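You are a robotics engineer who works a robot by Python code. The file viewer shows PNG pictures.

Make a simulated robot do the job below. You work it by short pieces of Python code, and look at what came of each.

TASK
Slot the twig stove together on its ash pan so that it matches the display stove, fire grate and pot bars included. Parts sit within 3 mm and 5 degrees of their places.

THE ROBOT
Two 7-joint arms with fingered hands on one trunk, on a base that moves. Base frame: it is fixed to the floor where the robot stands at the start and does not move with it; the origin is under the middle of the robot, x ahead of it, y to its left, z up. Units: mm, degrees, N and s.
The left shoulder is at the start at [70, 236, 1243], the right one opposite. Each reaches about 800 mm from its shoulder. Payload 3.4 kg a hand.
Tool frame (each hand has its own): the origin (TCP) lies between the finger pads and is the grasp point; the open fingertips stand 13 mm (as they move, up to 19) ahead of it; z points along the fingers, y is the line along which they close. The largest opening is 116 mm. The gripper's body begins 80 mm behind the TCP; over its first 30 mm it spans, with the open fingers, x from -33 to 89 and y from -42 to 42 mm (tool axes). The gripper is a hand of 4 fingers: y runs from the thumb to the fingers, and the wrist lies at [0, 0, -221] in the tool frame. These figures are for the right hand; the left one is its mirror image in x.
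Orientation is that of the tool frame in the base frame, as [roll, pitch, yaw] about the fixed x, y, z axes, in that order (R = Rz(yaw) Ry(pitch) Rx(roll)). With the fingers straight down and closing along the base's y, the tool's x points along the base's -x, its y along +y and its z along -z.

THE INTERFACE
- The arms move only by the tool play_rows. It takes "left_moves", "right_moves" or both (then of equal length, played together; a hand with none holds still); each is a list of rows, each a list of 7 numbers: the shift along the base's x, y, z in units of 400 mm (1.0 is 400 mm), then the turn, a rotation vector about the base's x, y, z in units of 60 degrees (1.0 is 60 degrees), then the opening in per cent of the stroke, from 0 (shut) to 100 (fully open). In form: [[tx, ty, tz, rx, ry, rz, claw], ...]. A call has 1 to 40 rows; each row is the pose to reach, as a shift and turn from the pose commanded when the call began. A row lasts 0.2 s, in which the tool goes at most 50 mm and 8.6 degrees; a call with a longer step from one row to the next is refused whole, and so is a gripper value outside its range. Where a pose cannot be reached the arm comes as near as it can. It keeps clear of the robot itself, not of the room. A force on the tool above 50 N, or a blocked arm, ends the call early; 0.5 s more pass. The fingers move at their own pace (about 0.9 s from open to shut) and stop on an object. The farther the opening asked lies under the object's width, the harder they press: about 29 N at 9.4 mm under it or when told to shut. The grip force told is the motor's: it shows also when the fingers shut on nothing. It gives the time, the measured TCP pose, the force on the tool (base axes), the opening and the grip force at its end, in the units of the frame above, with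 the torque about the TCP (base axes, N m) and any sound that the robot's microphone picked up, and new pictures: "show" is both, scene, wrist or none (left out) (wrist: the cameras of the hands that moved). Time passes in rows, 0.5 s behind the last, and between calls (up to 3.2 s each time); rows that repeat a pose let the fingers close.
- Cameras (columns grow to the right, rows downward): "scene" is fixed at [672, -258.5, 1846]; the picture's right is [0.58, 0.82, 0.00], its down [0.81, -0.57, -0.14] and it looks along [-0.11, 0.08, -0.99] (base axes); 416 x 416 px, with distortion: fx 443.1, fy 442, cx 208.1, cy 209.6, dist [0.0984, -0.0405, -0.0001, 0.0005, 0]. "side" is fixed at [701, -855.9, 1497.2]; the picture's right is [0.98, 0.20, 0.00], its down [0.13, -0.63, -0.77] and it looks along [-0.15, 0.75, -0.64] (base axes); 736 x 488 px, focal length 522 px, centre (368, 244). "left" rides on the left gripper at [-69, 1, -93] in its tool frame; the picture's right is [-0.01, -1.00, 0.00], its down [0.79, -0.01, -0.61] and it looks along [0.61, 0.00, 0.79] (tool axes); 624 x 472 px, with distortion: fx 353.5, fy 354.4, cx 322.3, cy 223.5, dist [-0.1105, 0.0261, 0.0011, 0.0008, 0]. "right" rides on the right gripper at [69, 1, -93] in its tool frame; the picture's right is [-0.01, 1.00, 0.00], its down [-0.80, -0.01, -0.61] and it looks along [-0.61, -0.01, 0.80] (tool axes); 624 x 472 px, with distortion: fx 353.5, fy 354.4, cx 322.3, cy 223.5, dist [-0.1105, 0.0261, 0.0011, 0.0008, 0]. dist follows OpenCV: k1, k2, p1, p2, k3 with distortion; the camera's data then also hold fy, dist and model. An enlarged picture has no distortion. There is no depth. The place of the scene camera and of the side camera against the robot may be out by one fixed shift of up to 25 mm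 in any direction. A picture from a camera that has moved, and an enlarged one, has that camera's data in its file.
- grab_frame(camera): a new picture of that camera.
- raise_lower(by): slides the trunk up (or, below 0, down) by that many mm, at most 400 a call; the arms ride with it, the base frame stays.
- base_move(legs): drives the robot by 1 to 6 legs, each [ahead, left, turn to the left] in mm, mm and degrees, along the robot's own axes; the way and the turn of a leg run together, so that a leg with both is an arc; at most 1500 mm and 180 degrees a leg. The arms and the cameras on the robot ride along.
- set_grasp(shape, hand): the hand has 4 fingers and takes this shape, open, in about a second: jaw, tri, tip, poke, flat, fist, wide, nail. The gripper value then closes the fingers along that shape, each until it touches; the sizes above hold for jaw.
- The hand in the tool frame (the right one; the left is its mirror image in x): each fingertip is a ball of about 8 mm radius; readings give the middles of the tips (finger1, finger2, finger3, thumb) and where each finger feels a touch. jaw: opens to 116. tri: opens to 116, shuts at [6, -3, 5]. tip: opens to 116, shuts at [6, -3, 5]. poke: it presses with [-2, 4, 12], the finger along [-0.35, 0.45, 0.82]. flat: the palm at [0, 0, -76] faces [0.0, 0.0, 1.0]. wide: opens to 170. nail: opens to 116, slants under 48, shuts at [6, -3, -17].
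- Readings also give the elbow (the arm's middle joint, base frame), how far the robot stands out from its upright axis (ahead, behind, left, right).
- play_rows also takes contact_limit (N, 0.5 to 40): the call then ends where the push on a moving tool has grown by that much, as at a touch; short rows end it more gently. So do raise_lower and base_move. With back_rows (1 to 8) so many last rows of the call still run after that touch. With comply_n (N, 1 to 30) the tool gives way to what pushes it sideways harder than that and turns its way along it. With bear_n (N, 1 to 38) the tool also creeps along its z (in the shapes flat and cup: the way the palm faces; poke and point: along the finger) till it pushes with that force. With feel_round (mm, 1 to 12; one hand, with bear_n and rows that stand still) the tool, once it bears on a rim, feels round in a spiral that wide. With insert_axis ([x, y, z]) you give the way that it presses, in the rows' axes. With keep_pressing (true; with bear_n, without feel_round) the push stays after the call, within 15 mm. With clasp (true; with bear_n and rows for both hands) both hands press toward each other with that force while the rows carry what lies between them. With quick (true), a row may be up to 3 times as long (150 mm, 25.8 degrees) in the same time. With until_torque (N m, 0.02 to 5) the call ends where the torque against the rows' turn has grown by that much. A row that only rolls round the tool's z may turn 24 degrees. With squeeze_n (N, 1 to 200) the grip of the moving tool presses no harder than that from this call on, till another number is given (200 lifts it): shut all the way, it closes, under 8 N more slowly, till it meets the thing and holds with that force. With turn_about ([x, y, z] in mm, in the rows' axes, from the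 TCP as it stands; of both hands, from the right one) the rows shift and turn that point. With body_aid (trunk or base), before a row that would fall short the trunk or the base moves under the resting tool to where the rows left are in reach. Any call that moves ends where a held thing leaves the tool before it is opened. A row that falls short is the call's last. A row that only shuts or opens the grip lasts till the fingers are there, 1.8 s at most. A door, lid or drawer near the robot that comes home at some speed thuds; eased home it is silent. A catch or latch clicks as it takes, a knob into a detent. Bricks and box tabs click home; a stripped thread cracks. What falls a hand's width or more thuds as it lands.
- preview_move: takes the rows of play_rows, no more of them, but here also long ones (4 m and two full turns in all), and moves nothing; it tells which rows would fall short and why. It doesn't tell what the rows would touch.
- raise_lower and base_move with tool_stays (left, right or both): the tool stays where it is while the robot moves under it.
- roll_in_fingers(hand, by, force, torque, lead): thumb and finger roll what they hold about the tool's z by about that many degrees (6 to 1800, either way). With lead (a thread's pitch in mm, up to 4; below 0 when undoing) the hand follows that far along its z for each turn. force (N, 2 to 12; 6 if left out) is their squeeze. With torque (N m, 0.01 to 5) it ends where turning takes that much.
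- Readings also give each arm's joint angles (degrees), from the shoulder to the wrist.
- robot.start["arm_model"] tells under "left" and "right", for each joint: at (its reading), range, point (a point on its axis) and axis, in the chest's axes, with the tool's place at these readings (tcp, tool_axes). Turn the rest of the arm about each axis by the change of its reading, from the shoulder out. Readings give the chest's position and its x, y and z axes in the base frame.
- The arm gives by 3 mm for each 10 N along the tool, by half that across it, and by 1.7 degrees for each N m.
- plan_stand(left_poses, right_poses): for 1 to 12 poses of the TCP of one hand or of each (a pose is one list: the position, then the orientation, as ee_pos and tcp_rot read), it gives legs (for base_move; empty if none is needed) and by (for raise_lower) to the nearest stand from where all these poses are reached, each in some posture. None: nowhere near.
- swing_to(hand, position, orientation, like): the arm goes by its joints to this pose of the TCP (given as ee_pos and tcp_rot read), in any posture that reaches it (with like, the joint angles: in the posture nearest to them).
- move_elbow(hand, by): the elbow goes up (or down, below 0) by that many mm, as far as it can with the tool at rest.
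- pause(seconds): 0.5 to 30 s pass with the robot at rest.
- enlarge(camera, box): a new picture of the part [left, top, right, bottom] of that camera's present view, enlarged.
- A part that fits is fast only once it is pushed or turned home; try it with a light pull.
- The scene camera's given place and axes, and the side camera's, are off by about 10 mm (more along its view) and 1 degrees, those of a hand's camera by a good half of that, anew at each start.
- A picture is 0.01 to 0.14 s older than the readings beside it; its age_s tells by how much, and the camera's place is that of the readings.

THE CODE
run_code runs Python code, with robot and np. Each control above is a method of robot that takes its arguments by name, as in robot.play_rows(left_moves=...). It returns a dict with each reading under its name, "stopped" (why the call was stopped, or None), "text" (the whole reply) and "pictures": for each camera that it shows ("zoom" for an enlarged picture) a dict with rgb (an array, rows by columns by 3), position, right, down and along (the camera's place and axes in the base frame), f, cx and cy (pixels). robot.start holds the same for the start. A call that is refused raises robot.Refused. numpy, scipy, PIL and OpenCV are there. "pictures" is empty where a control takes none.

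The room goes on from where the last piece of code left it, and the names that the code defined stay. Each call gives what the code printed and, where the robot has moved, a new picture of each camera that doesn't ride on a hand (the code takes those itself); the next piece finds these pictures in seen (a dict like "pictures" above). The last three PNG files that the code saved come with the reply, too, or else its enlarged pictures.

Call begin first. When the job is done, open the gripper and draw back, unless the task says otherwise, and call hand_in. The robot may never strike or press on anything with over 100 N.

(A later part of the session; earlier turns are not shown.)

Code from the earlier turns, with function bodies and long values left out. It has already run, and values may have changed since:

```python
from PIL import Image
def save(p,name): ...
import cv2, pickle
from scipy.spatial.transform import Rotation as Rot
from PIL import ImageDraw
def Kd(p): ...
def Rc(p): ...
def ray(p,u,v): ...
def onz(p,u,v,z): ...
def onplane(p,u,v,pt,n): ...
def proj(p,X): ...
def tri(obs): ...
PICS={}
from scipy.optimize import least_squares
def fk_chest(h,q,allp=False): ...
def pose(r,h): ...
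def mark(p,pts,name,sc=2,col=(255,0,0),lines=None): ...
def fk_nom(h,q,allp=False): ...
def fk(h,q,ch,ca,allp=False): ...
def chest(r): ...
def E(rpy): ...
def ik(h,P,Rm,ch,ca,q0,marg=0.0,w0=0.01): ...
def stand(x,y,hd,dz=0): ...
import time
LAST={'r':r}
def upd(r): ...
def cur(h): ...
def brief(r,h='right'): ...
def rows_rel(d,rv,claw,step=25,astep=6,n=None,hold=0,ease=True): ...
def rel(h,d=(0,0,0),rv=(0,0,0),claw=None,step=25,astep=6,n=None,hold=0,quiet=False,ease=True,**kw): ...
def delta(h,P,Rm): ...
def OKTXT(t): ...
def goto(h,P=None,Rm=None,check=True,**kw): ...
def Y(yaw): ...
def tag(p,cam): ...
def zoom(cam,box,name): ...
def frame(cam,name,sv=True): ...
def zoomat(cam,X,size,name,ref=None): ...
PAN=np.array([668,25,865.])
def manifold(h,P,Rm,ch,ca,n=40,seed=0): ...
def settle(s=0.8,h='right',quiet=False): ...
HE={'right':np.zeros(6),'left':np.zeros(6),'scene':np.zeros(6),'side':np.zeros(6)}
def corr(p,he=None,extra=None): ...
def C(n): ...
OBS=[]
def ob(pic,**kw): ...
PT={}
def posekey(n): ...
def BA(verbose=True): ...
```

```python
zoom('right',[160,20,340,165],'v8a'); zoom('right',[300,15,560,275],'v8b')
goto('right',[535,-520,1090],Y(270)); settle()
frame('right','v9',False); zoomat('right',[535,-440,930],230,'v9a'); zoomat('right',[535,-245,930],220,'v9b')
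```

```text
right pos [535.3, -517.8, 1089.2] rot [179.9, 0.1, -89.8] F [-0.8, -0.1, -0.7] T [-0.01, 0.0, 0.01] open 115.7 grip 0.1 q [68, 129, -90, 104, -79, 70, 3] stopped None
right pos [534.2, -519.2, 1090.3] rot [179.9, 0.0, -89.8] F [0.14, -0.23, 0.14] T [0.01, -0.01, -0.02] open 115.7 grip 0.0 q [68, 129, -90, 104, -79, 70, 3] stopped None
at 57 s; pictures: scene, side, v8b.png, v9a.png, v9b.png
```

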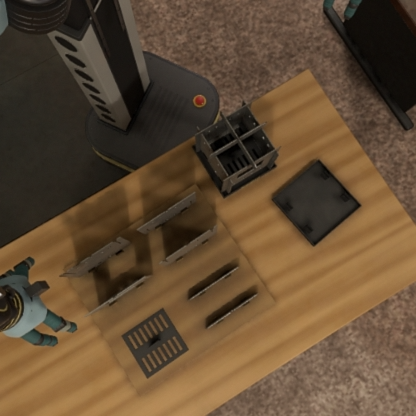

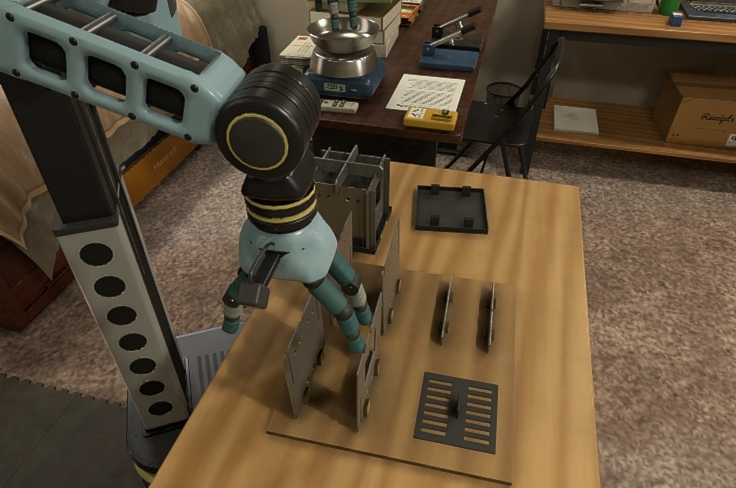

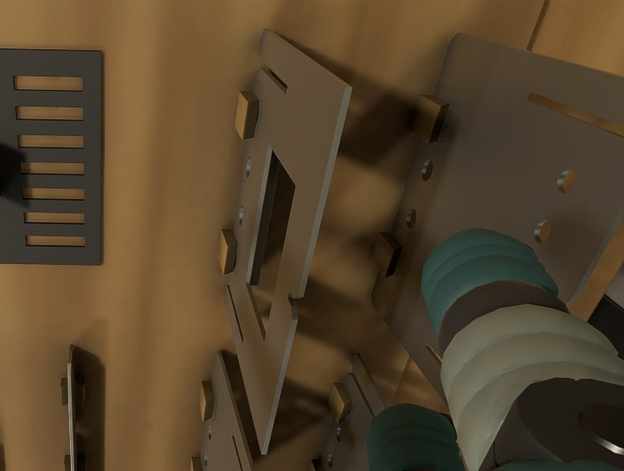

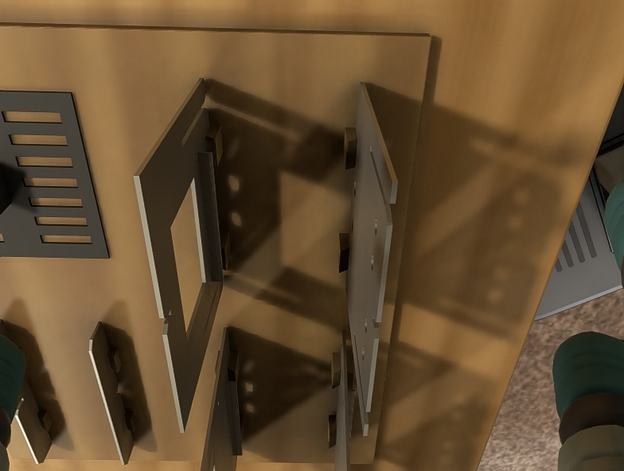

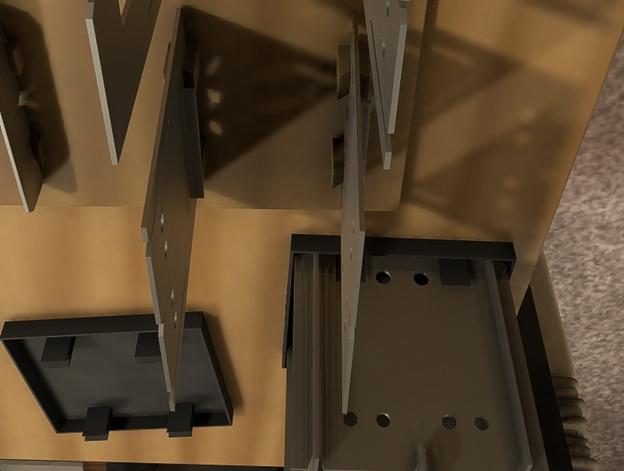

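View /workdir/runs/start0/v8a.png

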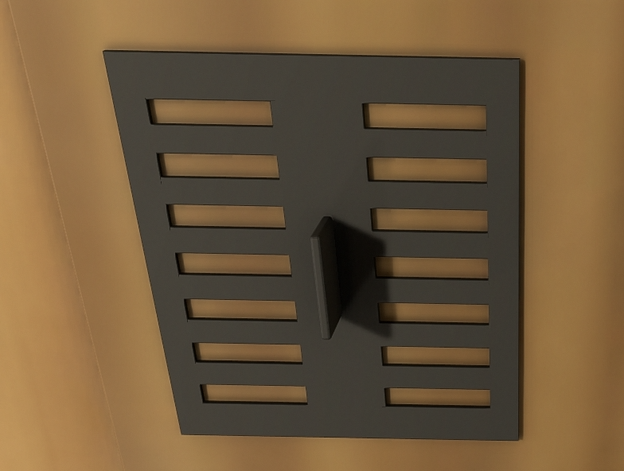

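```python
ob('v7b',gC=(138.5,4.5),gB=(486.5,10.5),gD=(171,336),gA=(448.5,340.5),hL=(268,207),hR=(352,208.5))
ob('v8a',gB=(103.5,52),gA=(519,60),gC=(181,434),gD=(517.5,440),hR=(315,236),hL=(327,338))
ob('v7a',FRL=(73,342),FRR=(477.5,347))
ob('v8b',FRR=(346,86),FRL=(260,453))
ob('v9a',FRR=(134.5,177),FRL=(180,431),SAR=(391,176),gA=(71.5,93),gD=(107,257))
ob('v7c',SAL=(64,293),SAR=(469.5,298))
ob('v9b',SAL=(386,167),SBL=(170,409),SBR=(141,229),BKL=(343,413))
ob('v6a',SBL=(155,348),SBR=(551,357))
ob('v5b',SBR=(191,107),SBL=(182,444),BKR=(445,81),BKL=(368,446))
ob('v6',BKL=(264,359),BKR=(421,362))
BA()
```

```text
right [ 5.31  3.67  3.78 -0.4  -0.13  0.41] sd [0.77 3.38 4.37 0.14 0.14 0.13]
BKL [ 514.3  -195.76  996.03] [0.74 0.87 5.62]
BKR [ 510.66 -331.    994.43] [0.83 0.7  5.77]
FRL [ 595.05 -368.    997.5 ] [0.52 0.63 5.58]
FRR [ 591.32 -501.61  997.02] [0.53 0.58 5.57]
SAL [ 503.67 -365.3   996.62] [0.64 0.78 5.59]
SAR [ 501.51 -500.34  996.45] [0.75 0.78 5.6 ]
SBL [ 592.99 -196.98  995.35] [0.61 0.59 5.6 ]
SBR [ 590.16 -329.25  995.53] [0.46 0.89 5.58]
gA [ 660.09 -493.1   870.34] [0.5  0.54 5.72]
gB [ 764.56 -495.4   870.84] [0.68 0.6  5.74]
gC [ 766.78 -391.45  871.56] [0.64 0.65 5.79]
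gD [ 662.76 -389.06  871.14] [0.46 0.62 5.75]
hL [ 713.59 -428.67  889.85] [0.5  0.52 5.71]
hR [ 713.13 -455.68  889.99] [0.51 0.51 5.71]
pA [604.25 -49.92 867.9 ] [0.4  0.42 5.66]
pB [745.18 -36.16 867.61] [0.54 0.47 5.68]
pC [731.55 105.56 867.02] [0.58 0.71 5.75]
pD [590.32  91.98 866.94] [0.51 0.6  5.74]
v1b rms 0.43 max 0.7 pD
v2a rms 0.43 max 0.6 pD
v3a rms 0.57 max 1.1 pD
v4a rms 0.48 max 0.8 pD
v5b rms 6.06 max 17.1 SBR
v6 rms 1.03 max 1.5 BKR
v6a rms 2.3 max 4.6 SBR
v7a rms 0.68 max 1.2 FRR
v7b rms 0.41 max 0.9 gD
v7c rms 0.99 max 1.7 SAR
v8a rms 0.24 max 0.5 gA
v8b rms 0.85 max 1.1 FRL
v9a rms 1.24 max 2.3 SAR
v9b rms 0.64 max 1.3 SBR
[ 488.4 -162.6 1241.2] [ 0.06  0.07  0.06  0.03 -0.01 -0.03]
[ 533.5 -587.9 1181.8] [-0.05  0.68  0.04  0.09  0.04  0.  ]
[ 548.9    9.8 1181.8] [ 0.04  0.05 -0.01  0.01 -0.03  0.03]
[ 600.2 -368.6 1252.8] [ 0.   -0.24 -0.42 -0.05  0.   -0.02]
[ 656.8 -539.2 1172.9] [ 0.11 -0.17  0.14 -0.03 -0.03  0.02]
[ 673.1 -178.9 1179.2] [-0.14 -0.07 -0.1  -0.01  0.03  0.01]
[ 769.3   24.8 1183.2] [ 0.03  0.04  0.14  0.02 -0.01 -0.01]
[ 788.1 -441.9 1160.5] [ 0.31 -0.21 -0.07 -0.05 -0.06  0.  ]
[ 788.9 -240.3 1162.2] [-0.36  0.02  0.21 -0.    0.07  0.01]
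at 57 s; pictures: none, as the robot has not moved
```

```python
OBS[:]=[o for o in OBS if not(o[0]=='v5b' and o[1]=='SBR')]
ob('v5b',SBR=(191,107)); OBS.pop()
BA(False)
for k in('SBL','SBR','BKL','BKR','SAL','SAR','FRL','FRR','gA','pA'): print(k,PT[k])
def rectify(p,O,U,V,ur,vr,sc=5,name=None,grid=10,gain=1.6):
    us=np.arange(ur[0],ur[1],1/sc); vs=np.arange(vr[1],vr[0],-1/sc)
    uu,vv=np.meshgrid(us,vs); X=O+uu[...,None]*U+vv[...,None]*V
    uv=proj(p,X.reshape(-1,3)).reshape(uu.shape+(2,)).astype(np.float32)
    im=cv2.remap(np.asarray(p['rgb']).astype(np.uint8),uv[...,0],uv[...,1],cv2.INTER_CUBIC)
    im=Image.fromarray(np.clip(255*(im/255.)**(1/gain),0,255).astype(np.uint8)); d=ImageDraw.Draw(im)
    for u in range(int(np.ceil(ur[0]/grid))*grid,int(ur[1])+1,grid):
        d.text(((u-ur[0])*sc-4,0),str(u),fill=(0,255,255))
        for v in range(int(np.ceil(vr[0]/grid))*grid,int(vr[1])+1,grid):
            x=(u-ur[0])*sc;y=(vr[1]-v)*sc; d.line([x-2,y,x+2,y],fill=(0,255,255)); d.line([x,y-2,x,y+2],fill=(0,255,255))
    for v in range(int(np.ceil(vr[0]/grid))*grid,int(vr[1])+1,grid): d.text((0,(vr[1]-v)*sc-5),str(v),fill=(0,255,255))
    if name: im.save(name)
    return im
ZB=PT['gA'][2]-3
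def plane_from(Lp,Rp,pic,uv):
    b=onz(C(pic),*uv,ZB); U=(Rp-Lp)/np.linalg.norm(Rp-Lp); M=(Lp+Rp)/2; V=M-b; V-=U*(V@U); h=np.linalg.norm(V); V/=h
    print('h',h,'V',V,'w',np.linalg.norm(Rp-Lp)); return M-V*h,U,V
O,U,V=plane_from(PT['SBL'],PT['SBR'],'v6a',(340,137)); rectify(C('v6a'),O,U,V,(-75,75),(-8,138),6,'a.png')
O,U,V=plane_from(PT['FRL'],PT['FRR'],'v7a',(285,135)); rectify(C('v7a'),O,U,V,(-75,75),(-8,138),6,'b.png')
```

```text
right [ 5.53  4.13  2.89 -0.3  -0.11  0.4 ] sd [0.79 3.32 4.29 0.14 0.15 0.12]
SBL [ 592.88 -197.29  997.25]
SBR [ 589.82 -331.19  997.5 ]
BKL [ 514.33 -195.65  997.74]
BKR [ 511.18 -330.46  997.27]
SAL [ 503.6  -365.35  997.95]
SAR [ 501.4  -500.42  997.75]
FRL [ 594.97 -368.05  998.72]
FRR [ 591.17 -501.69  998.13]
gA [ 659.92 -493.06  871.65]
pA [604.22 -49.74 869.65]
h 128.79216631759695 V [-0.03  0.    1.  ] w 133.93939156361213
h 129.81804597999172 V [ 0.03 -0.01  1.  ] w 133.6894888914641
at 57 s; pictures: a.png, b.png
```

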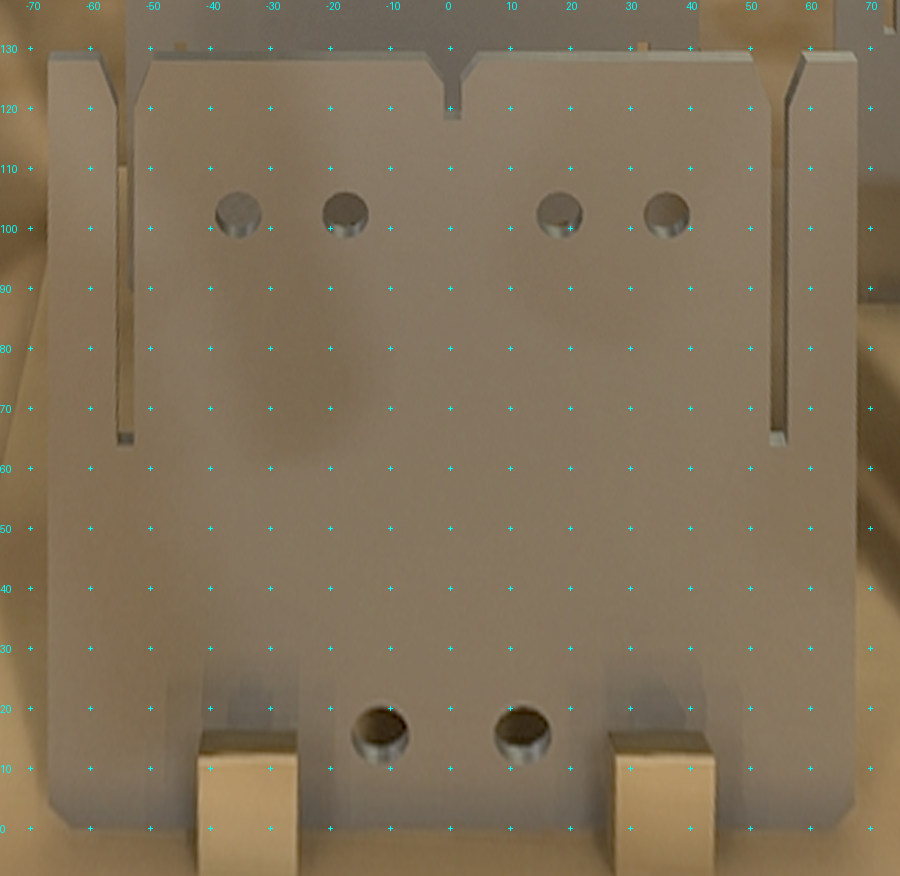

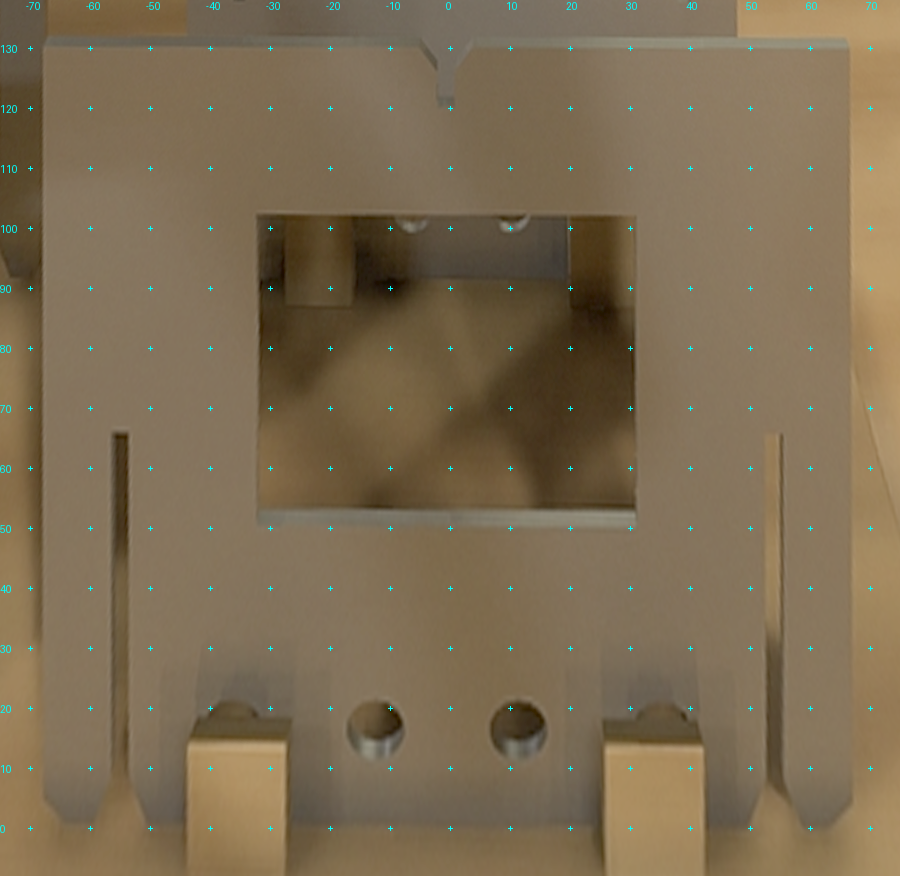

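```python
for n in('r1','r2','r0'): PICS[n]['cam']='right'
off=np.array([-2.3,0,0])
O,U,V=plane_from(PT['BKR']+off,PT['BKL']+off,'r1',(315,53)); rectify(C('r1'),O,U,V,(-75,75),(-8,138),6,'a.png',gain=2.2)
O,U,V=plane_from(PT['SAR']+off,PT['SAL']+off,'r2',(350,44)); rectify(C('r2'),O,U,V,(-75,75),(-8,138),6,'b.png',gain=2.2)
```

```text
h 128.95502188455706 V [ 0.04 -0.    1.  ] w 134.84827832252574
h 129.25734059091673 V [-0.03 -0.    1.  ] w 135.087093060502
at 57 s; pictures: a.png, b.png
```

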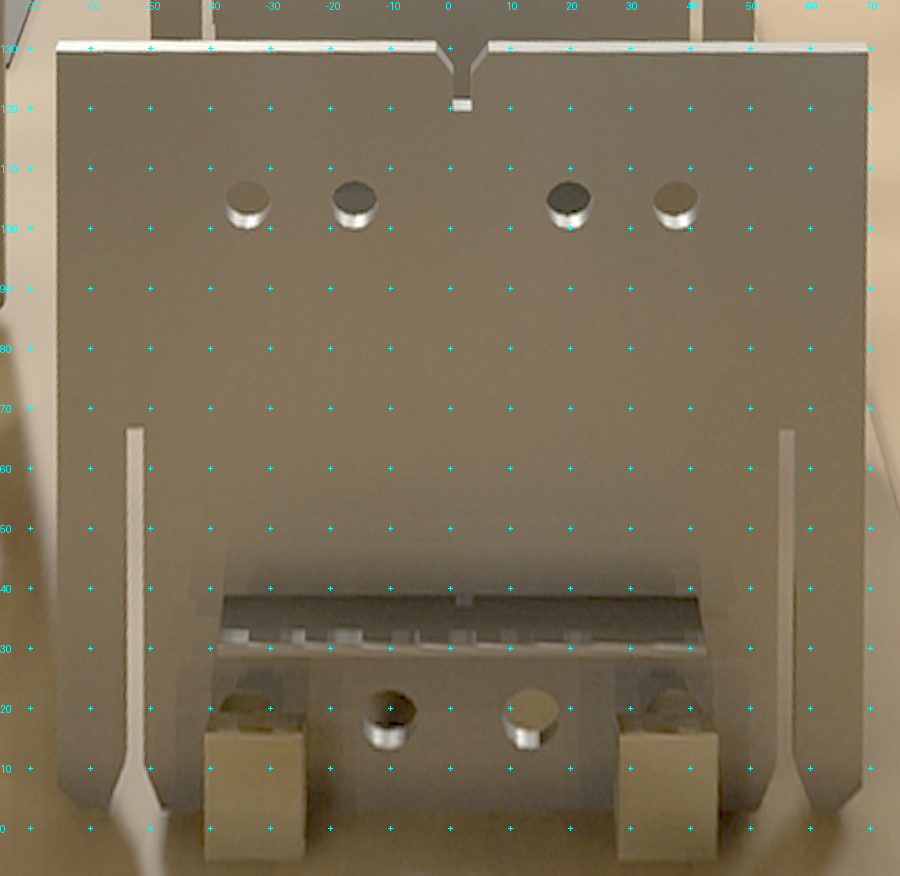

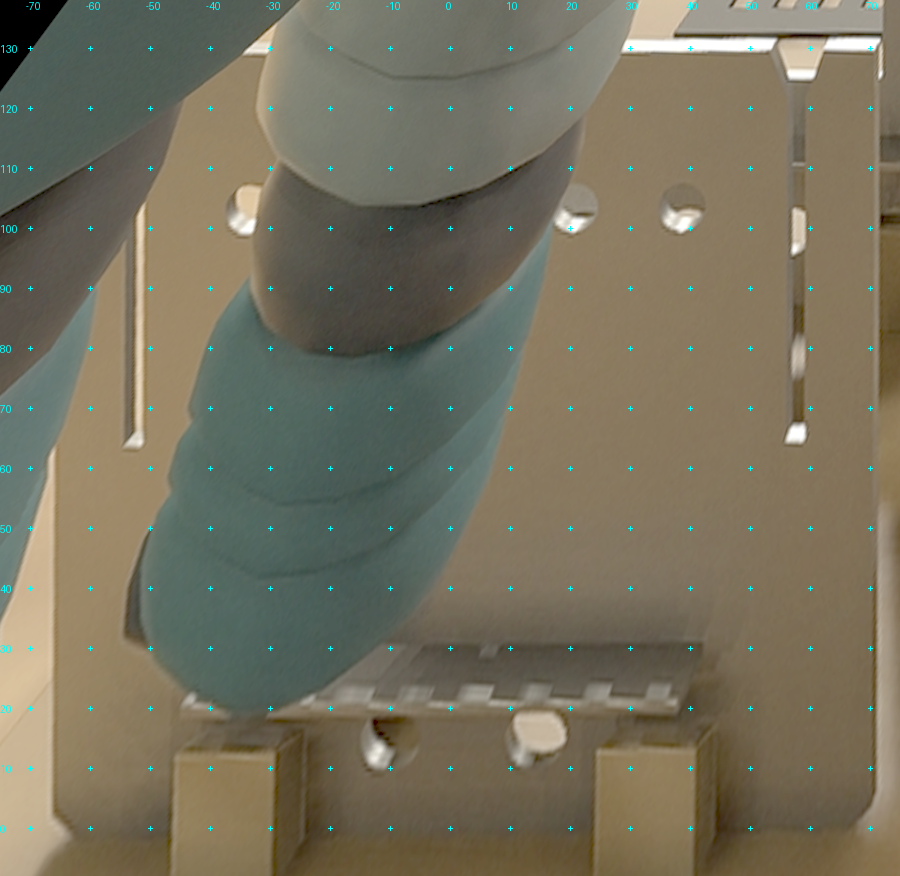

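```python
from scipy.ndimage import gaussian_filter, map_coordinates
SH=dict(W=67.3,H=128.8,S=54.4,th=2.3,sw=1.5,sd=64.2,BW=67.3,BH=30.,G=52.15,gt=3.0)
def circ(u,v,r,n=10): return [(u+r*np.cos(a),v-r*np.sin(a)) for a in np.linspace(0,2*np.pi,n,endpoint=False)]
def mirror(half): return half+[(-u,v) for u,v in half[::-1]]
def loops(kind,s):
    W,H,S_,sw,sd=s['W'],s['H'],s['S'],s['sw'],s['sd']
    notch=[(4.3,H),(sw,H-5),(sw,H-10)]
    holes=[circ(u,H-26.3,3.9) for u in(-35.6,-17.8,17.8,35.6)]
    if kind=='side':
        return [mirror([(W-4,0),(W,4),(W,H),(S_+4.3,H),(S_+sw,H-8),(S_+sw,sd),(S_-sw,sd),(S_-sw,H-8),(S_-4.3,H)]+notch)]
    if kind in('front','back'):
        o=[mirror([(S_-4.3,0),(S_-sw,8),(S_-sw,sd+.6),(S_+sw,sd+.6),(S_+sw,8),(S_+4.3,0),(W-4,0),(W,4),(W,H)]+notch)]
        if kind=='front': o.append([(-31.5,H-78.8),(-31.5,H-27.3),(31.5,H-27.3),(31.5,H-78.8)])
        return o
    BW,BH=s['BW'],s['BH']
    if kind=='barU': return [mirror([(sw,BH/2),(sw,5),(4.3,0),(BW,0),(BW,BH-5),(BW-5,BH)])]
    if kind=='barL': return [mirror([(BW,0),(BW,BH-5),(BW-5,BH),(4.3,BH),(sw,BH-5),(sw,BH/2)])]
def segs(kind,s,c):
    """3D local segments seen from the local camera place c: (a,b,is_silhouette)"""
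    out=[]
    if kind=='grate':
        G,gt=s['G'],s['gt']; L_=[[(-G,-G),(G,-G),(G,G),(-G,G)]]
        for lp in L_:
            for i in range(4):
                a,b=np.array(lp[i]),np.array(lp[(i+1)%4]); m=np.array([b[1]-a[1],a[0]-b[0]]); vis=m@(c[:2]-a)>0
                out.append((np.r_[a,gt],np.r_[b,gt],not vis))
                if vis: out.append((np.r_[a,0],np.r_[b,0],True))
        return out
    if kind=='pan':
        for G,sg in((70.85,1),(68.85,-1)):
            lp=[(-G,-G),(G,-G),(G,G),(-G,G)]
            for i in range(4):
                a,b=np.array(lp[i]),np.array(lp[(i+1)%4]); m=np.array([b[1]-a[1],a[0]-b[0]]); vis=m@(c[:2]-a)>0
                if sg>0 and not vis: out.append((np.r_[a,0],np.r_[b,0],True))
        return out
    y=np.sign(c[1])*s['th']/2; edge_on=abs(c[1])<s['th']/2
    for lp in loops(kind,s):
        n=len(lp)
        for i in range(n):
            a,b=np.array(lp[i],float),np.array(lp[(i+1)%n],float); m=np.array([b[1]-a[1],a[0]-b[0]]); vis=m@(c[[0,2]]-a)>0
            A=lambda q,yy: np.array([q[0],yy,q[1]])
            inner=abs(abs(a[0])-s['S'])<2 and abs(abs(b[0])-s['S'])<2 or (abs(a[0])<2 and abs(b[0])<2)
            out.append((A(a,y),A(b,y),not vis and not inner))
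            out.append((A(a,-y),A(b,-y),True) if (vis and not inner) else (A(a,-y),A(b,-y),None))
    return out
def samples(kind,s,c,ds=3.0,sref=None):
    S0=segs(kind,sref or s,c); S1=segs(kind,s,c) if sref else S0; P=[];T=[];F=[]
    for (a0,b0,f),(a,b,_) in zip(S0,S1):
        if f is None: continue
        L_=np.linalg.norm(b0-a0); n=max(1,int(L_/ds)); k=(np.arange(n)+.5)/n
        P.append(a+np.outer(k,b-a)); T.append(np.tile((b-a)/np.linalg.norm(b-a),(n,1))); F+=[f]*n
    return np.vstack(P),np.vstack(T),np.array(F)
def prep(p):
    if '_g' not in p:
        im=np.asarray(p['rgb']).astype(np.float32); lg=np.sqrt(im+4)*16
        p['_g']=[gaussian_filter(lg[...,k],0.8) for k in range(3)]
        teal=(im[...,1]>im[...,0]*1.12+2)&(im[...,2]>im[...,0]*1.03)
        teal=cv2.morphologyEx(teal.astype(np.uint8),cv2.MORPH_OPEN,np.ones((3,3)))
        p['_m']=cv2.dilate(teal,np.ones((7,7)))>0
    return p
def search(p,uv,nr,rng,thr=2.5):
    prep(p); d=np.arange(-rng-1,rng+1.01,.5); tg=np.c_[-nr[:,1],nr[:,0]]; g=0
    for ch_ in p['_g']:
        pr=0
        for k in(-1.5,0,1.5):
            q=uv[:,None,:]+d[None,:,None]*nr[:,None,:]+k*tg[:,None,:]
            pr=pr+map_coordinates(ch_,[q[...,1],q[...,0]],order=1,mode='nearest')/3
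        g=g+np.gradient(pr,.5,axis=1)**2
    g=np.sqrt(g/3); pk=np.zeros_like(g); pk[:,1:-1]=(g[:,1:-1]>=g[:,:-2])&(g[:,1:-1]>g[:,2:])
    sc=np.minimum(g,25)*pk*np.exp(-.5*(d/(rng*.6))**2); i=np.clip(sc.argmax(1),1,len(d)-2); j=np.arange(len(uv))
    a,b,c=g[j,i-1],g[j,i],g[j,i+1]; off=d[i]+.5*np.clip(.5*(a-c)/(a-2*b+c-1e-9),-1,1)
    H,W=p['_m'].shape; ok=(b>thr)&(sc.max(1)>0)&(uv[:,0]>3)&(uv[:,0]<W-4)&(uv[:,1]>3)&(uv[:,1]<H-4)
    ok&=~p['_m'][np.clip(uv[:,1].astype(int),0,H-1),np.clip(uv[:,0].astype(int),0,W-1)]
    return off,ok,b
PARTS={}
def occluded(name,X,o):
    occ=np.zeros(len(X),bool)
    for k,(kind,R,t) in PARTS.items():
        if k==name or kind in('grate','pan'): continue
        a=(o-t)@R; b=(X-t)@R; lam=a[1]/(a[1]-b[:,1]+1e-9); q=a+lam[:,None]*(b-a)
        Hh=SH['BH'] if kind.startswith('bar') else SH['H']
        occ|=(lam>0)&(lam<0.997)&(np.abs(q[:,0])<SH['W']+1)&(q[:,2]>-1)&(q[:,2]<Hh+1)
    return occ
def app(R,t,x):
    c=t+R@np.array([0,0,50.]); R2=Rot.from_rotvec(np.radians(x[3:])).as_matrix()@R
    return R2,c+x[:3]-R2@np.array([0,0,50.])
def describe(name):
    kind,R,t=PARTS[name]; Hh={'grate':0,'pan':0}.get(kind,SH['BH'] if kind.startswith('bar') else SH['H'])
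    print(name,'bottom',t,'top',t+R[:,2]*Hh,'yaw %.2f'%np.degrees(np.arctan2(R[1,0],R[0,0])),'lean(to +n) %.2f'%np.degrees(-np.arcsin(R[2,1])),'roll(u up) %.2f'%np.degrees(np.arcsin(R[2,0])))
def fit(job,rngs=(8,5,3,2),shape=(),cams=(),noise=True,prior=(8,8,8,4,4,4),verbose=True,sil_until=3.5,vmin=None):
    names=list(job); pics=sorted({p for v in job.values() for p in v}); pk=sorted({posekey(n) for n in pics if PICS[n]['cam'] in('left','right')}) if noise else []
    if len(pk)<2: pk=[]
    n1=6*len(names); n2=n1+len(shape); n3=n2+6*len(cams); x=np.zeros(n3+6*len(pk)); P0=dict(PARTS); S0=dict(SH); H0={c:HE[c].copy() for c in HE}
    def unpack(x):
        ps={k:app(P0[k][1],P0[k][2],x[6*i:6*i+6]) for i,k in enumerate(names)}
        s=dict(S0); s.update({k:S0[k]+x[n1+i] for i,k in enumerate(shape)}); cs={}
        for n in pics:
            p=PICS[n]; he=H0[p['cam']]+(x[n2+6*cams.index(p['cam']):][:6] if p['cam'] in cams else 0); k=posekey(n)
            cs[n]=corr(p,he,x[n3+6*pk.index(k):][:6] if k in pk else None)
        return ps,s,cs
    for rng in rngs:
        ps,s,cs=unpack(x); data=[]
        for k in names: PARTS[k]=(P0[k][0],)+ps[k]
        for k in names:
            R,t=ps[k]; kind=P0[k][0]
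            for n in job[k]:
                p=cs[n]; c=(p['position']-t)@R; P,T,F=samples(kind,s,c); X=P@R.T+t
                uv=proj(p,X); tg=proj(p,X+.5*T@R.T)-uv; ln=np.linalg.norm(tg,axis=1); tg/=ln[:,None]+1e-9; nr=np.c_[-tg[:,1],tg[:,0]]
                off,ok,mag=search(PICS[n],uv,nr,rng); ok&=~occluded(k,X,p['position'])&(ln>0.12)&((X-p['position'])@p['along']>20)
                if rng>sil_until: ok&=F
                if vmin is not None: ok&=P[:,2]>=vmin
                J=[(samples(kind,{**s,q:s[q]+.1},c,sref=s)[0]-P)[ok]/.1 for q in shape]
                if ok.sum(): data.append((k,n,P[ok],J,(uv+off[:,None]*nr)[ok],nr[ok],dict(s)))
        def f(x,det=False):
            ps,s,cs=unpack(x); res=[]
            for k,n,P,J,tg,nr,sr in data:
                for q,j in zip(shape,J): P=P+j*(s[q]-sr[q])
                res.append(((proj(cs[n],P@ps[k][0].T+ps[k][1])-tg)*nr).sum(1))
            if det: return res
            cc=max(.6,rng/4); e=np.concatenate(res); e=np.sign(e)*cc*np.sqrt(np.log1p((e/cc)**2))/1.5
            pr=[(x[:n1].reshape(-1,6)/np.array(prior)).ravel(),x[n1:n2]/3,(x[n3:].reshape(-1,6)/np.array([.3,.3,.3,.06,.06,.06])).ravel()]
            for i,c in enumerate(cams): pr.append((H0[c]+x[n2+6*i:][:6])/(np.array([5,5,5,.6,.6,.6]) if c in('left','right') else np.array([25,25,25,1.5,1.5,1.5])))
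            return np.r_[e,np.concatenate(pr)]
        sol=least_squares(f,x,max_nfev=12,diff_step=None); x=sol.x
    ps,s,cs=unpack(x); SH.update(s); sd=np.sqrt(np.diag(np.linalg.pinv(sol.jac.T@sol.jac)))
    for k in names: PARTS[k]=(P0[k][0],)+ps[k]
    for i,c in enumerate(cams): HE[c]=H0[c]+x[n2+6*i:][:6]; print(c,HE[c],'sd',sd[n2+6*i:][:6])
    if shape: print({k:round(SH[k],2) for k in shape})
    if verbose:
        for i,k in enumerate(names): describe(k); print('    sd',sd[6*i:6*i+6],[(d[1],len(e),round(float(np.median(np.abs(e))),2)) for d,e in zip(data,f(x,True)) if d[0]==k])
    LAST['x']=(pk,x[n3:].reshape(-1,6))
def overlay(n,parts=None,name=None,sc=2,gain=1.5,extra=None):
    p=C(n); im=np.asarray(p['rgb']).astype(float); im=np.clip(255*(im/255)**(1/gain),0,255).astype(np.uint8)
    im=cv2.resize(im,None,fx=sc,fy=sc,interpolation=cv2.INTER_CUBIC)
    items=[(k,PARTS[k],(0,255,0)) for k in (parts if parts is not None else PARTS)]+[(None,e,(255,60,60)) for e in (extra or [])]
    for k,(kind,R,t),col in items:
        P,T,F=samples(kind,SH,(p['position']-t)@R,ds=1.5); X=P@R.T+t
        ok=((X-p['position'])@p['along']>20)
        if k: ok&=~occluded(k,X,p['position'])
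        if ok.sum():
            for u,v in (proj(p,X[ok])+.5)*sc-.5:
                if 0<=u<im.shape[1] and 0<=v<im.shape[0]: cv2.circle(im,(int(round(u)),int(round(v))),1,col,-1)
    Image.fromarray(im).save(name or 'o_'+n+'.png')
def mkpart(name,kind,Lp,Rp,lean,face=1.15):
    U=(Rp-Lp)/np.linalg.norm(Rp-Lp); V=np.array([lean,0,1.]); V-=U*(V@U); V/=np.linalg.norm(V); N=np.cross(V,U)
    Hh=SH['BH'] if kind.startswith('bar') else SH['H']
    PARTS[name]=(kind,np.c_[U,N,V],(Lp+Rp)/2-V*Hh-np.array([face,0,0]))
mkpart('SB','side',PT['SBL'],PT['SBR'],-.03); mkpart('FR','front',PT['FRL'],PT['FRR'],.03); mkpart('SA','side',PT['SAL'],PT['SAR'],-.03); mkpart('BK','back',PT['BKL'],PT['BKR'],.035)
gc=np.mean([PT[k] for k in('gA','gB','gC','gD')],0); PARTS['GR']=('grate',E([0,0,-1.25]),gc-[0,0,3])
PARTS['PAN']=('pan',E([0,0,5.47]),np.mean([PT['p'+k] for k in'ABCD'],0))
t0=time.time()
JOB={'SB':['v6a','v5b','v9b'],'FR':['v7a','v8b','v9a','v7c'],'SA':['v7c','v9a','v7a','v8b'],'BK':['v5b','v9b','v6'],'GR':['v7b','v8a'],'PAN':['v1b','v2a','v3a','v4a']}
fit(JOB,rngs=(5,3,2),shape=('W','H','S','th','G'),cams=('right',)); print(time.time()-t0)
overlay('v6a'); overlay('v9a'); overlay('v5b')
```

```text
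right [ 5.32  3.43  3.63 -0.16 -0.15  0.37] sd [0.38 1.68 2.18 0.05 0.07 0.07]
{'W': np.float64(67.18), 'H': np.float64(128.24), 'S': np.float64(54.34), 'th': np.float64(2.02), 'G': np.float64(51.96)}
SB bottom [ 593.9  -264.76  868.99] top [ 590.52 -264.48  997.19] yaw -91.31 lean(to +n) -1.51 roll(u up) 0.09
    sd [0.28 0.33 2.74 0.1  0.06 0.1 ] [('v6a', 253, 0.09), ('v5b', 313, 0.1), ('v9b', 259, 0.14)]
FR bottom [ 589.68 -434.24  870.02] top [ 592.25 -434.43  998.24] yaw -91.36 lean(to +n) 1.15 roll(u up) -0.06
    sd [0.28 0.27 2.74 0.06 0.06 0.09] [('v7a', 375, 0.18), ('v8b', 385, 0.11), ('v9a', 433, 0.12), ('v7c', 143, 0.15)]
SA bottom [ 505.77 -432.28  870.22] top [ 502.22 -432.34  998.42] yaw -91.37 lean(to +n) -1.58 roll(u up) -0.06
    sd [0.31 0.34 2.74 0.09 0.08 0.1 ] [('v7c', 196, 0.07), ('v9a', 319, 0.08), ('v7a', 109, 0.09), ('v8b', 184, 0.28)]
BK bottom [ 509.56 -262.48  869.67] top [ 512.14 -262.64  997.88] yaw -91.44 lean(to +n) 1.15 roll(u up) -0.04
    sd [0.31 0.39 2.75 0.12 0.08 0.1 ] [('v5b', 295, 0.22), ('v9b', 309, 0.26), ('v6', 133, 0.44)]
GR bottom [ 713.   -442.08  869.93] top [ 713.   -442.08  869.93] yaw -1.33 lean(to +n) -0.07 roll(u up) -0.17
    sd [0.33 0.34 2.75 0.19 0.19 0.1 ] [('v7b', 168, 0.16), ('v8a', 204, 0.11)]
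PAN bottom [667.68  27.91 869.81] top [667.68  27.91 869.81] yaw 5.48 lean(to +n) -0.20 roll(u up) -0.10
    sd [0.35 0.33 2.74 0.15 0.15 0.11] [('v1b', 94, 0.08), ('v2a', 141, 0.29), ('v3a', 141, 0.08), ('v4a', 141, 0.17)]
29.693450689315796
at 57 s; pictures: o_v6a.png, o_v9a.png, o_v5b.png
```

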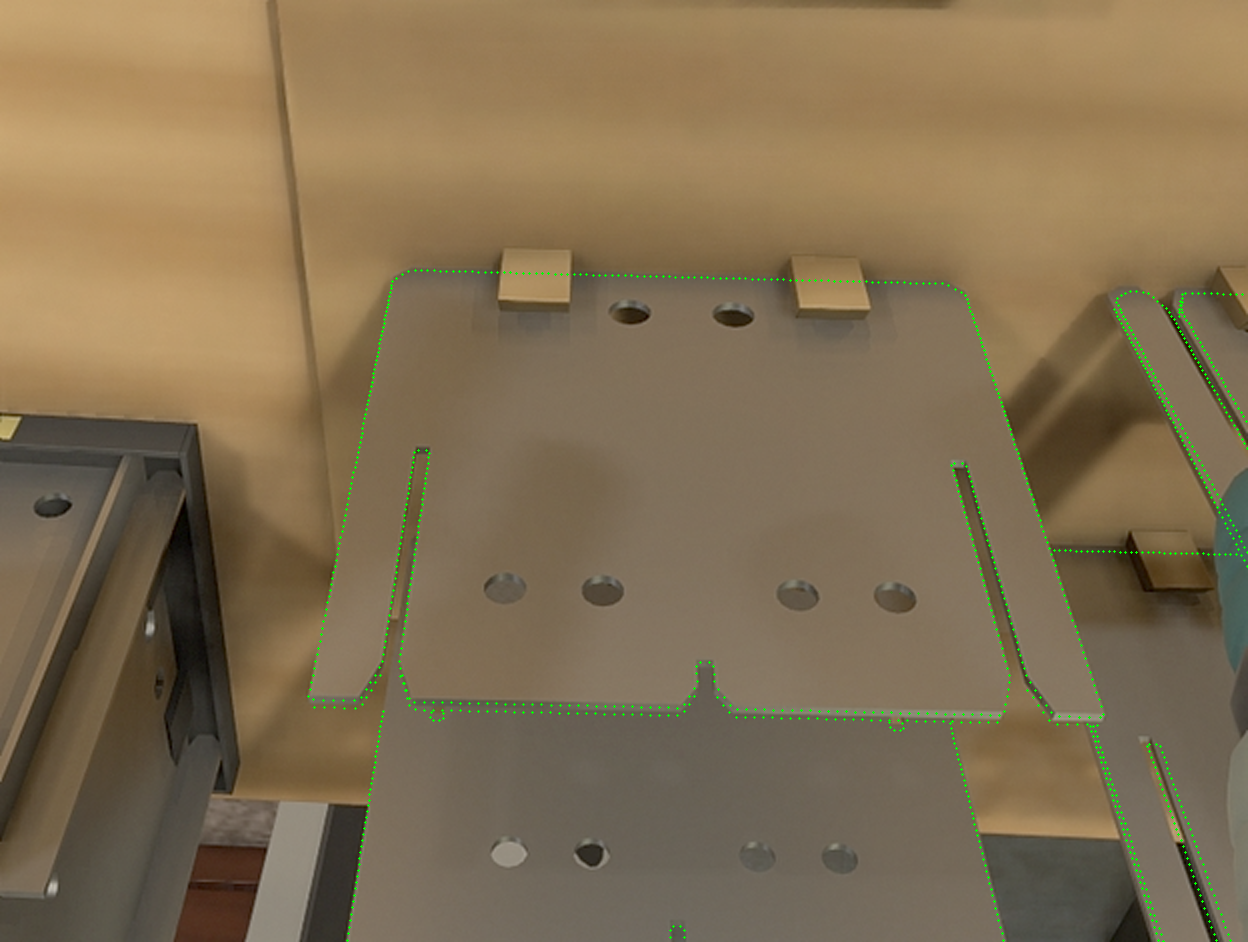

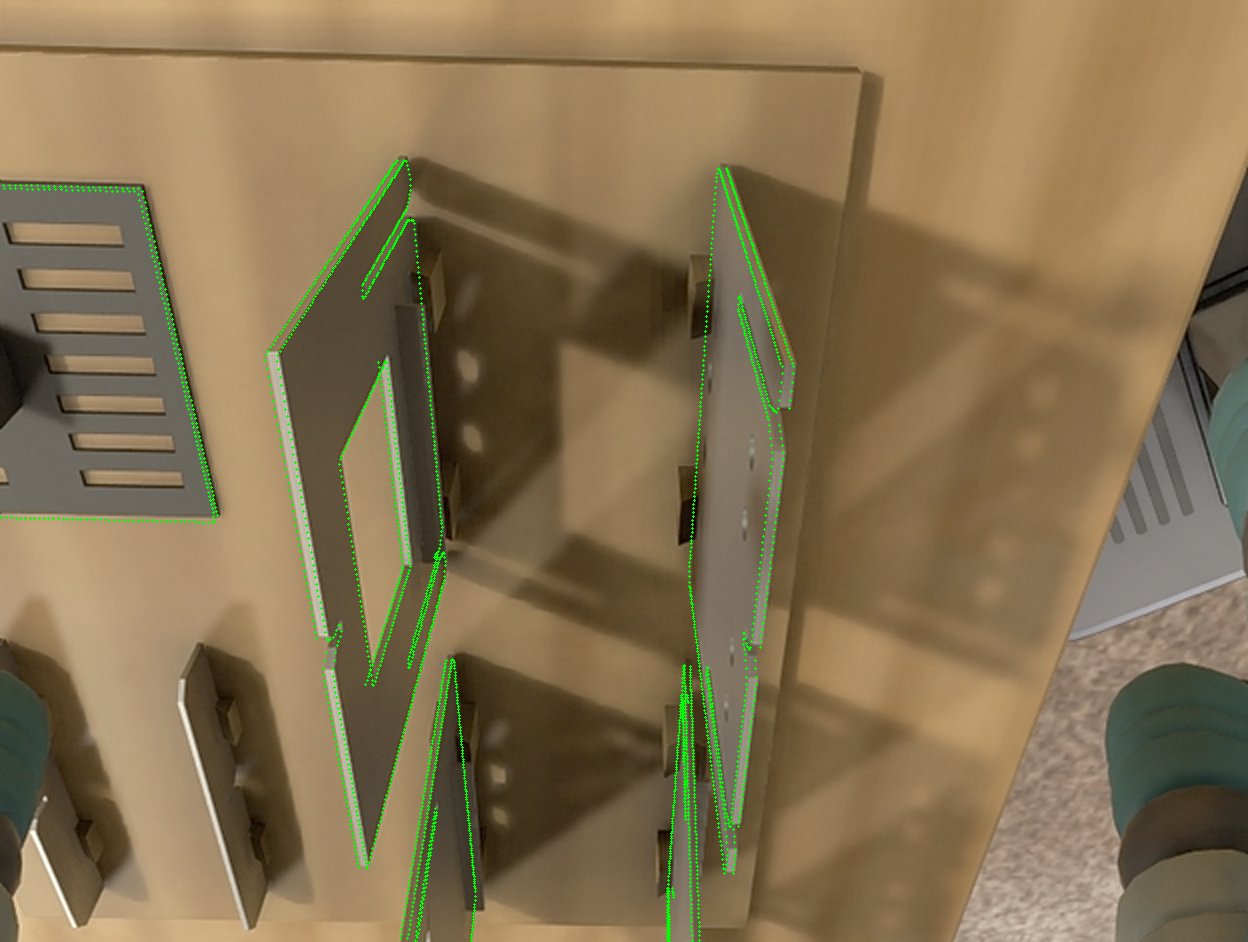

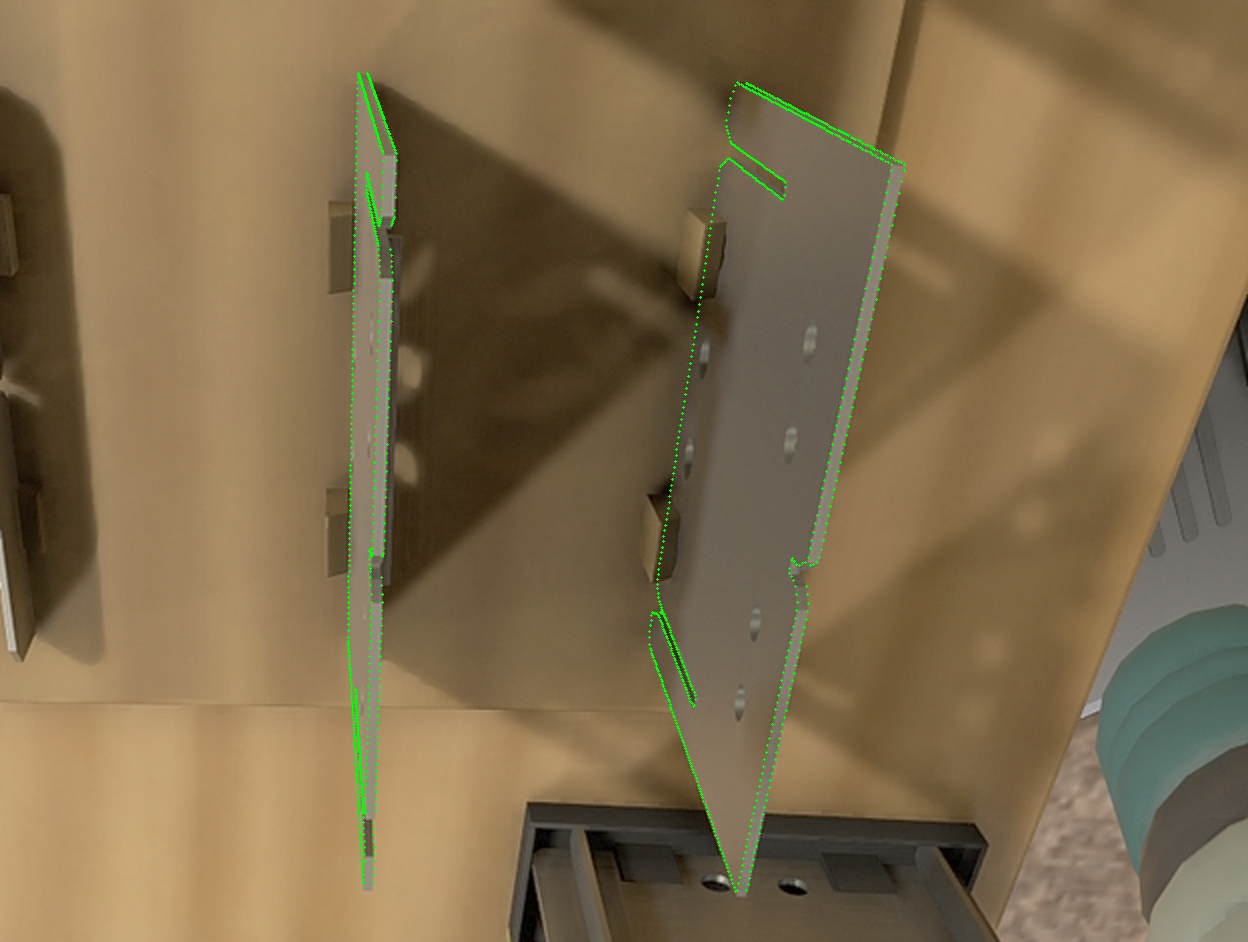

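```python
def TR(yaw,tx=0,ty=0): return Y(yaw)@Rot.from_euler('xy',[tx,ty],degrees=True).as_matrix()
print(TR(270,0,-25)[:,2],TR(270,25,0)[:,2])
goto('right',[700,-400,1080],TR(270,0,28)); settle()
frame('right','v10',False); zoomat('right',[713,-442,873],150,'v10a'); zoomat('right',[715,-267,885],160,'v10b')
goto('right',[680,-560,1010],TR(270,0,-20)); settle()
frame('right','v11',False); zoomat('right',[713,-442,873],120,'v11a'); zoomat('right',[715,-267,885],130,'v11b')
```

```text
[-0.    0.42 -0.91] [ 0.42 -0.   -0.91]
right pos [702.9, -400.3, 1079.8] rot [179.8, -27.8, -89.8] F [0.3, -0.1, 0.2] T [0.02, -0.01, -0.02] open 115.7 grip 0.1 q [57, 82, -65, 87, -116, 97, 35] stopped None
right pos [703.2, -400.7, 1079.6] rot [179.8, -27.8, -89.9] F [-0.04, 0.48, 0.32] T [-0.02, -0.02, -0.03] open 115.7 grip 0.0 q [57, 82, -65, 87, -116, 97, 34] stopped None
PREVIEW: right hand would fall short: row 10 (row 10: the arm is stretched; short by 9.0 mm and 2.0 degrees; the last pose is in reach with the trunk moved by -100.0 mm; with body_aid the robot looks for a place from which the rows are in reach)
right fingertips at the last pose, as now bent (base frame): [[612.0, -576.0, 999.0], [612.0, -540.0, 1012.0], [744.0, -541.0, 1012.0], [744.0, -576.0, 999.0]]
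Traceback (most recent call last):
  File "code27", line 5, in <module>
    goto('right',[680,-560,1010],TR(270,0,-20)); settle()
    ~~~~^^^^^^^^^^^^^^^^^^^^^^^^^^^^^^^^^^^^^^^
  File "code9", line 5, in goto
    if 'every row is in reach' not in pv['text']: print('PREVIEW:',pv['text']); raise RuntimeError('preview')
                                                                                ^^^^^^^^^^^^^^^^^^^^^^^^^^^^^
RuntimeError: preview
at 61 s; pictures: scene, side, v10a.png, v10b.png
```

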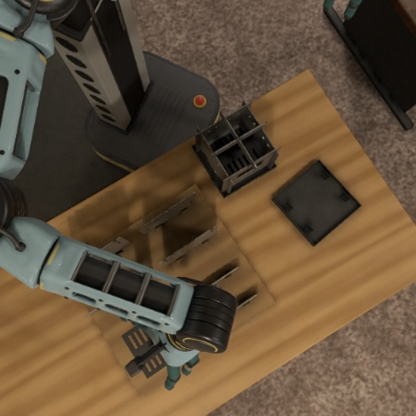

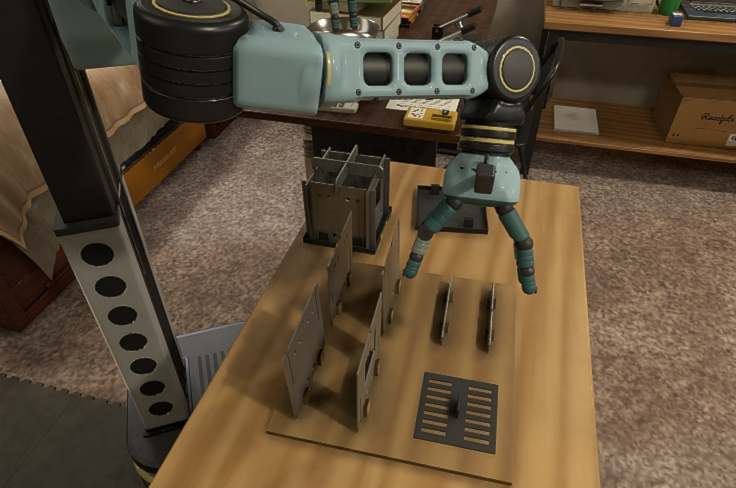

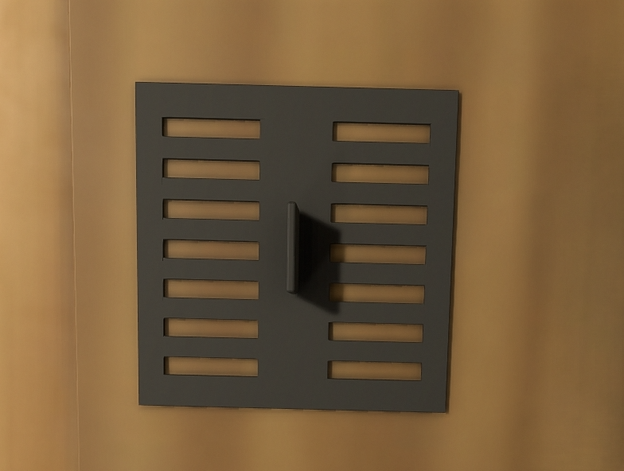

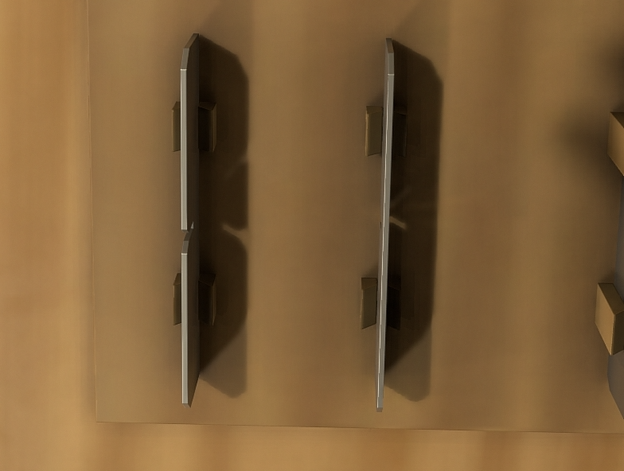

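```python
goto('right',[640,-380,1090],TR(270,25,0)); settle()
frame('right','v11',False); zoomat('right',[713,-442,873],150,'v11a'); zoomat('right',[715,-267,885],140,'v11b')
goto('right',[640,-265,1090],TR(195,0,-15)); settle()
frame('right','v12',False); zoomat('right',[715,-267,885],130,'v12a')
goto('right',[650,-130,1090],TR(270,0,-20)); settle()
frame('right','v13',False); zoomat('right',PAN,140,'v13a')
```

```text
right pos [638.8, -378.9, 1089.8] rot [-154.9, 0.0, -90.2] F [0.3, 0.4, -0.5] T [0.0, -0.02, -0.01] open 115.7 grip 0.1 q [62, 120, -83, 122, -105, 46, 43] stopped None
right pos [638.4, -378.9, 1090.2] rot [-154.9, 0.1, -90.2] F [-0.19, -0.09, 0.33] T [-0.01, 0.01, -0.04] open 115.7 grip 0.1 q [62, 120, -82, 122, -105, 46, 43] stopped None
right pos [639.3, -266.0, 1089.3] rot [-179.6, 15.0, -164.8] F [0.0, 0.4, 0.6] T [0.03, 0.0, -0.01] open 115.7 grip 0.0 q [63, 102, -74, 121, -100, 65, 128] stopped None
right pos [639.8, -266.0, 1089.0] rot [-179.6, 15.0, -164.7] F [0.23, -0.35, -0.26] T [0.0, 0.01, 0.0] open 115.7 grip 0.1 q [63, 102, -74, 120, -100, 65, 128] stopped None
right pos [650.2, -129.6, 1090.0] rot [179.6, 19.9, -90.3] F [0.4, -0.3, -0.4] T [-0.02, -0.03, -0.02] open 115.7 grip 0.0 q [63, 79, -67, 104, -83, 70, 51] stopped None
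right pos [650.4, -129.6, 1089.7] rot [179.7, 19.9, -90.4] F [0.1, -0.2, 0.07] T [0.0, -0.01, 0.01] open 115.7 grip 0.0 q [63, 79, -67, 104, -83, 70, 51] stopped None
at 73 s; pictures: scene, side, v11b.png, v12a.png, v13a.png
```

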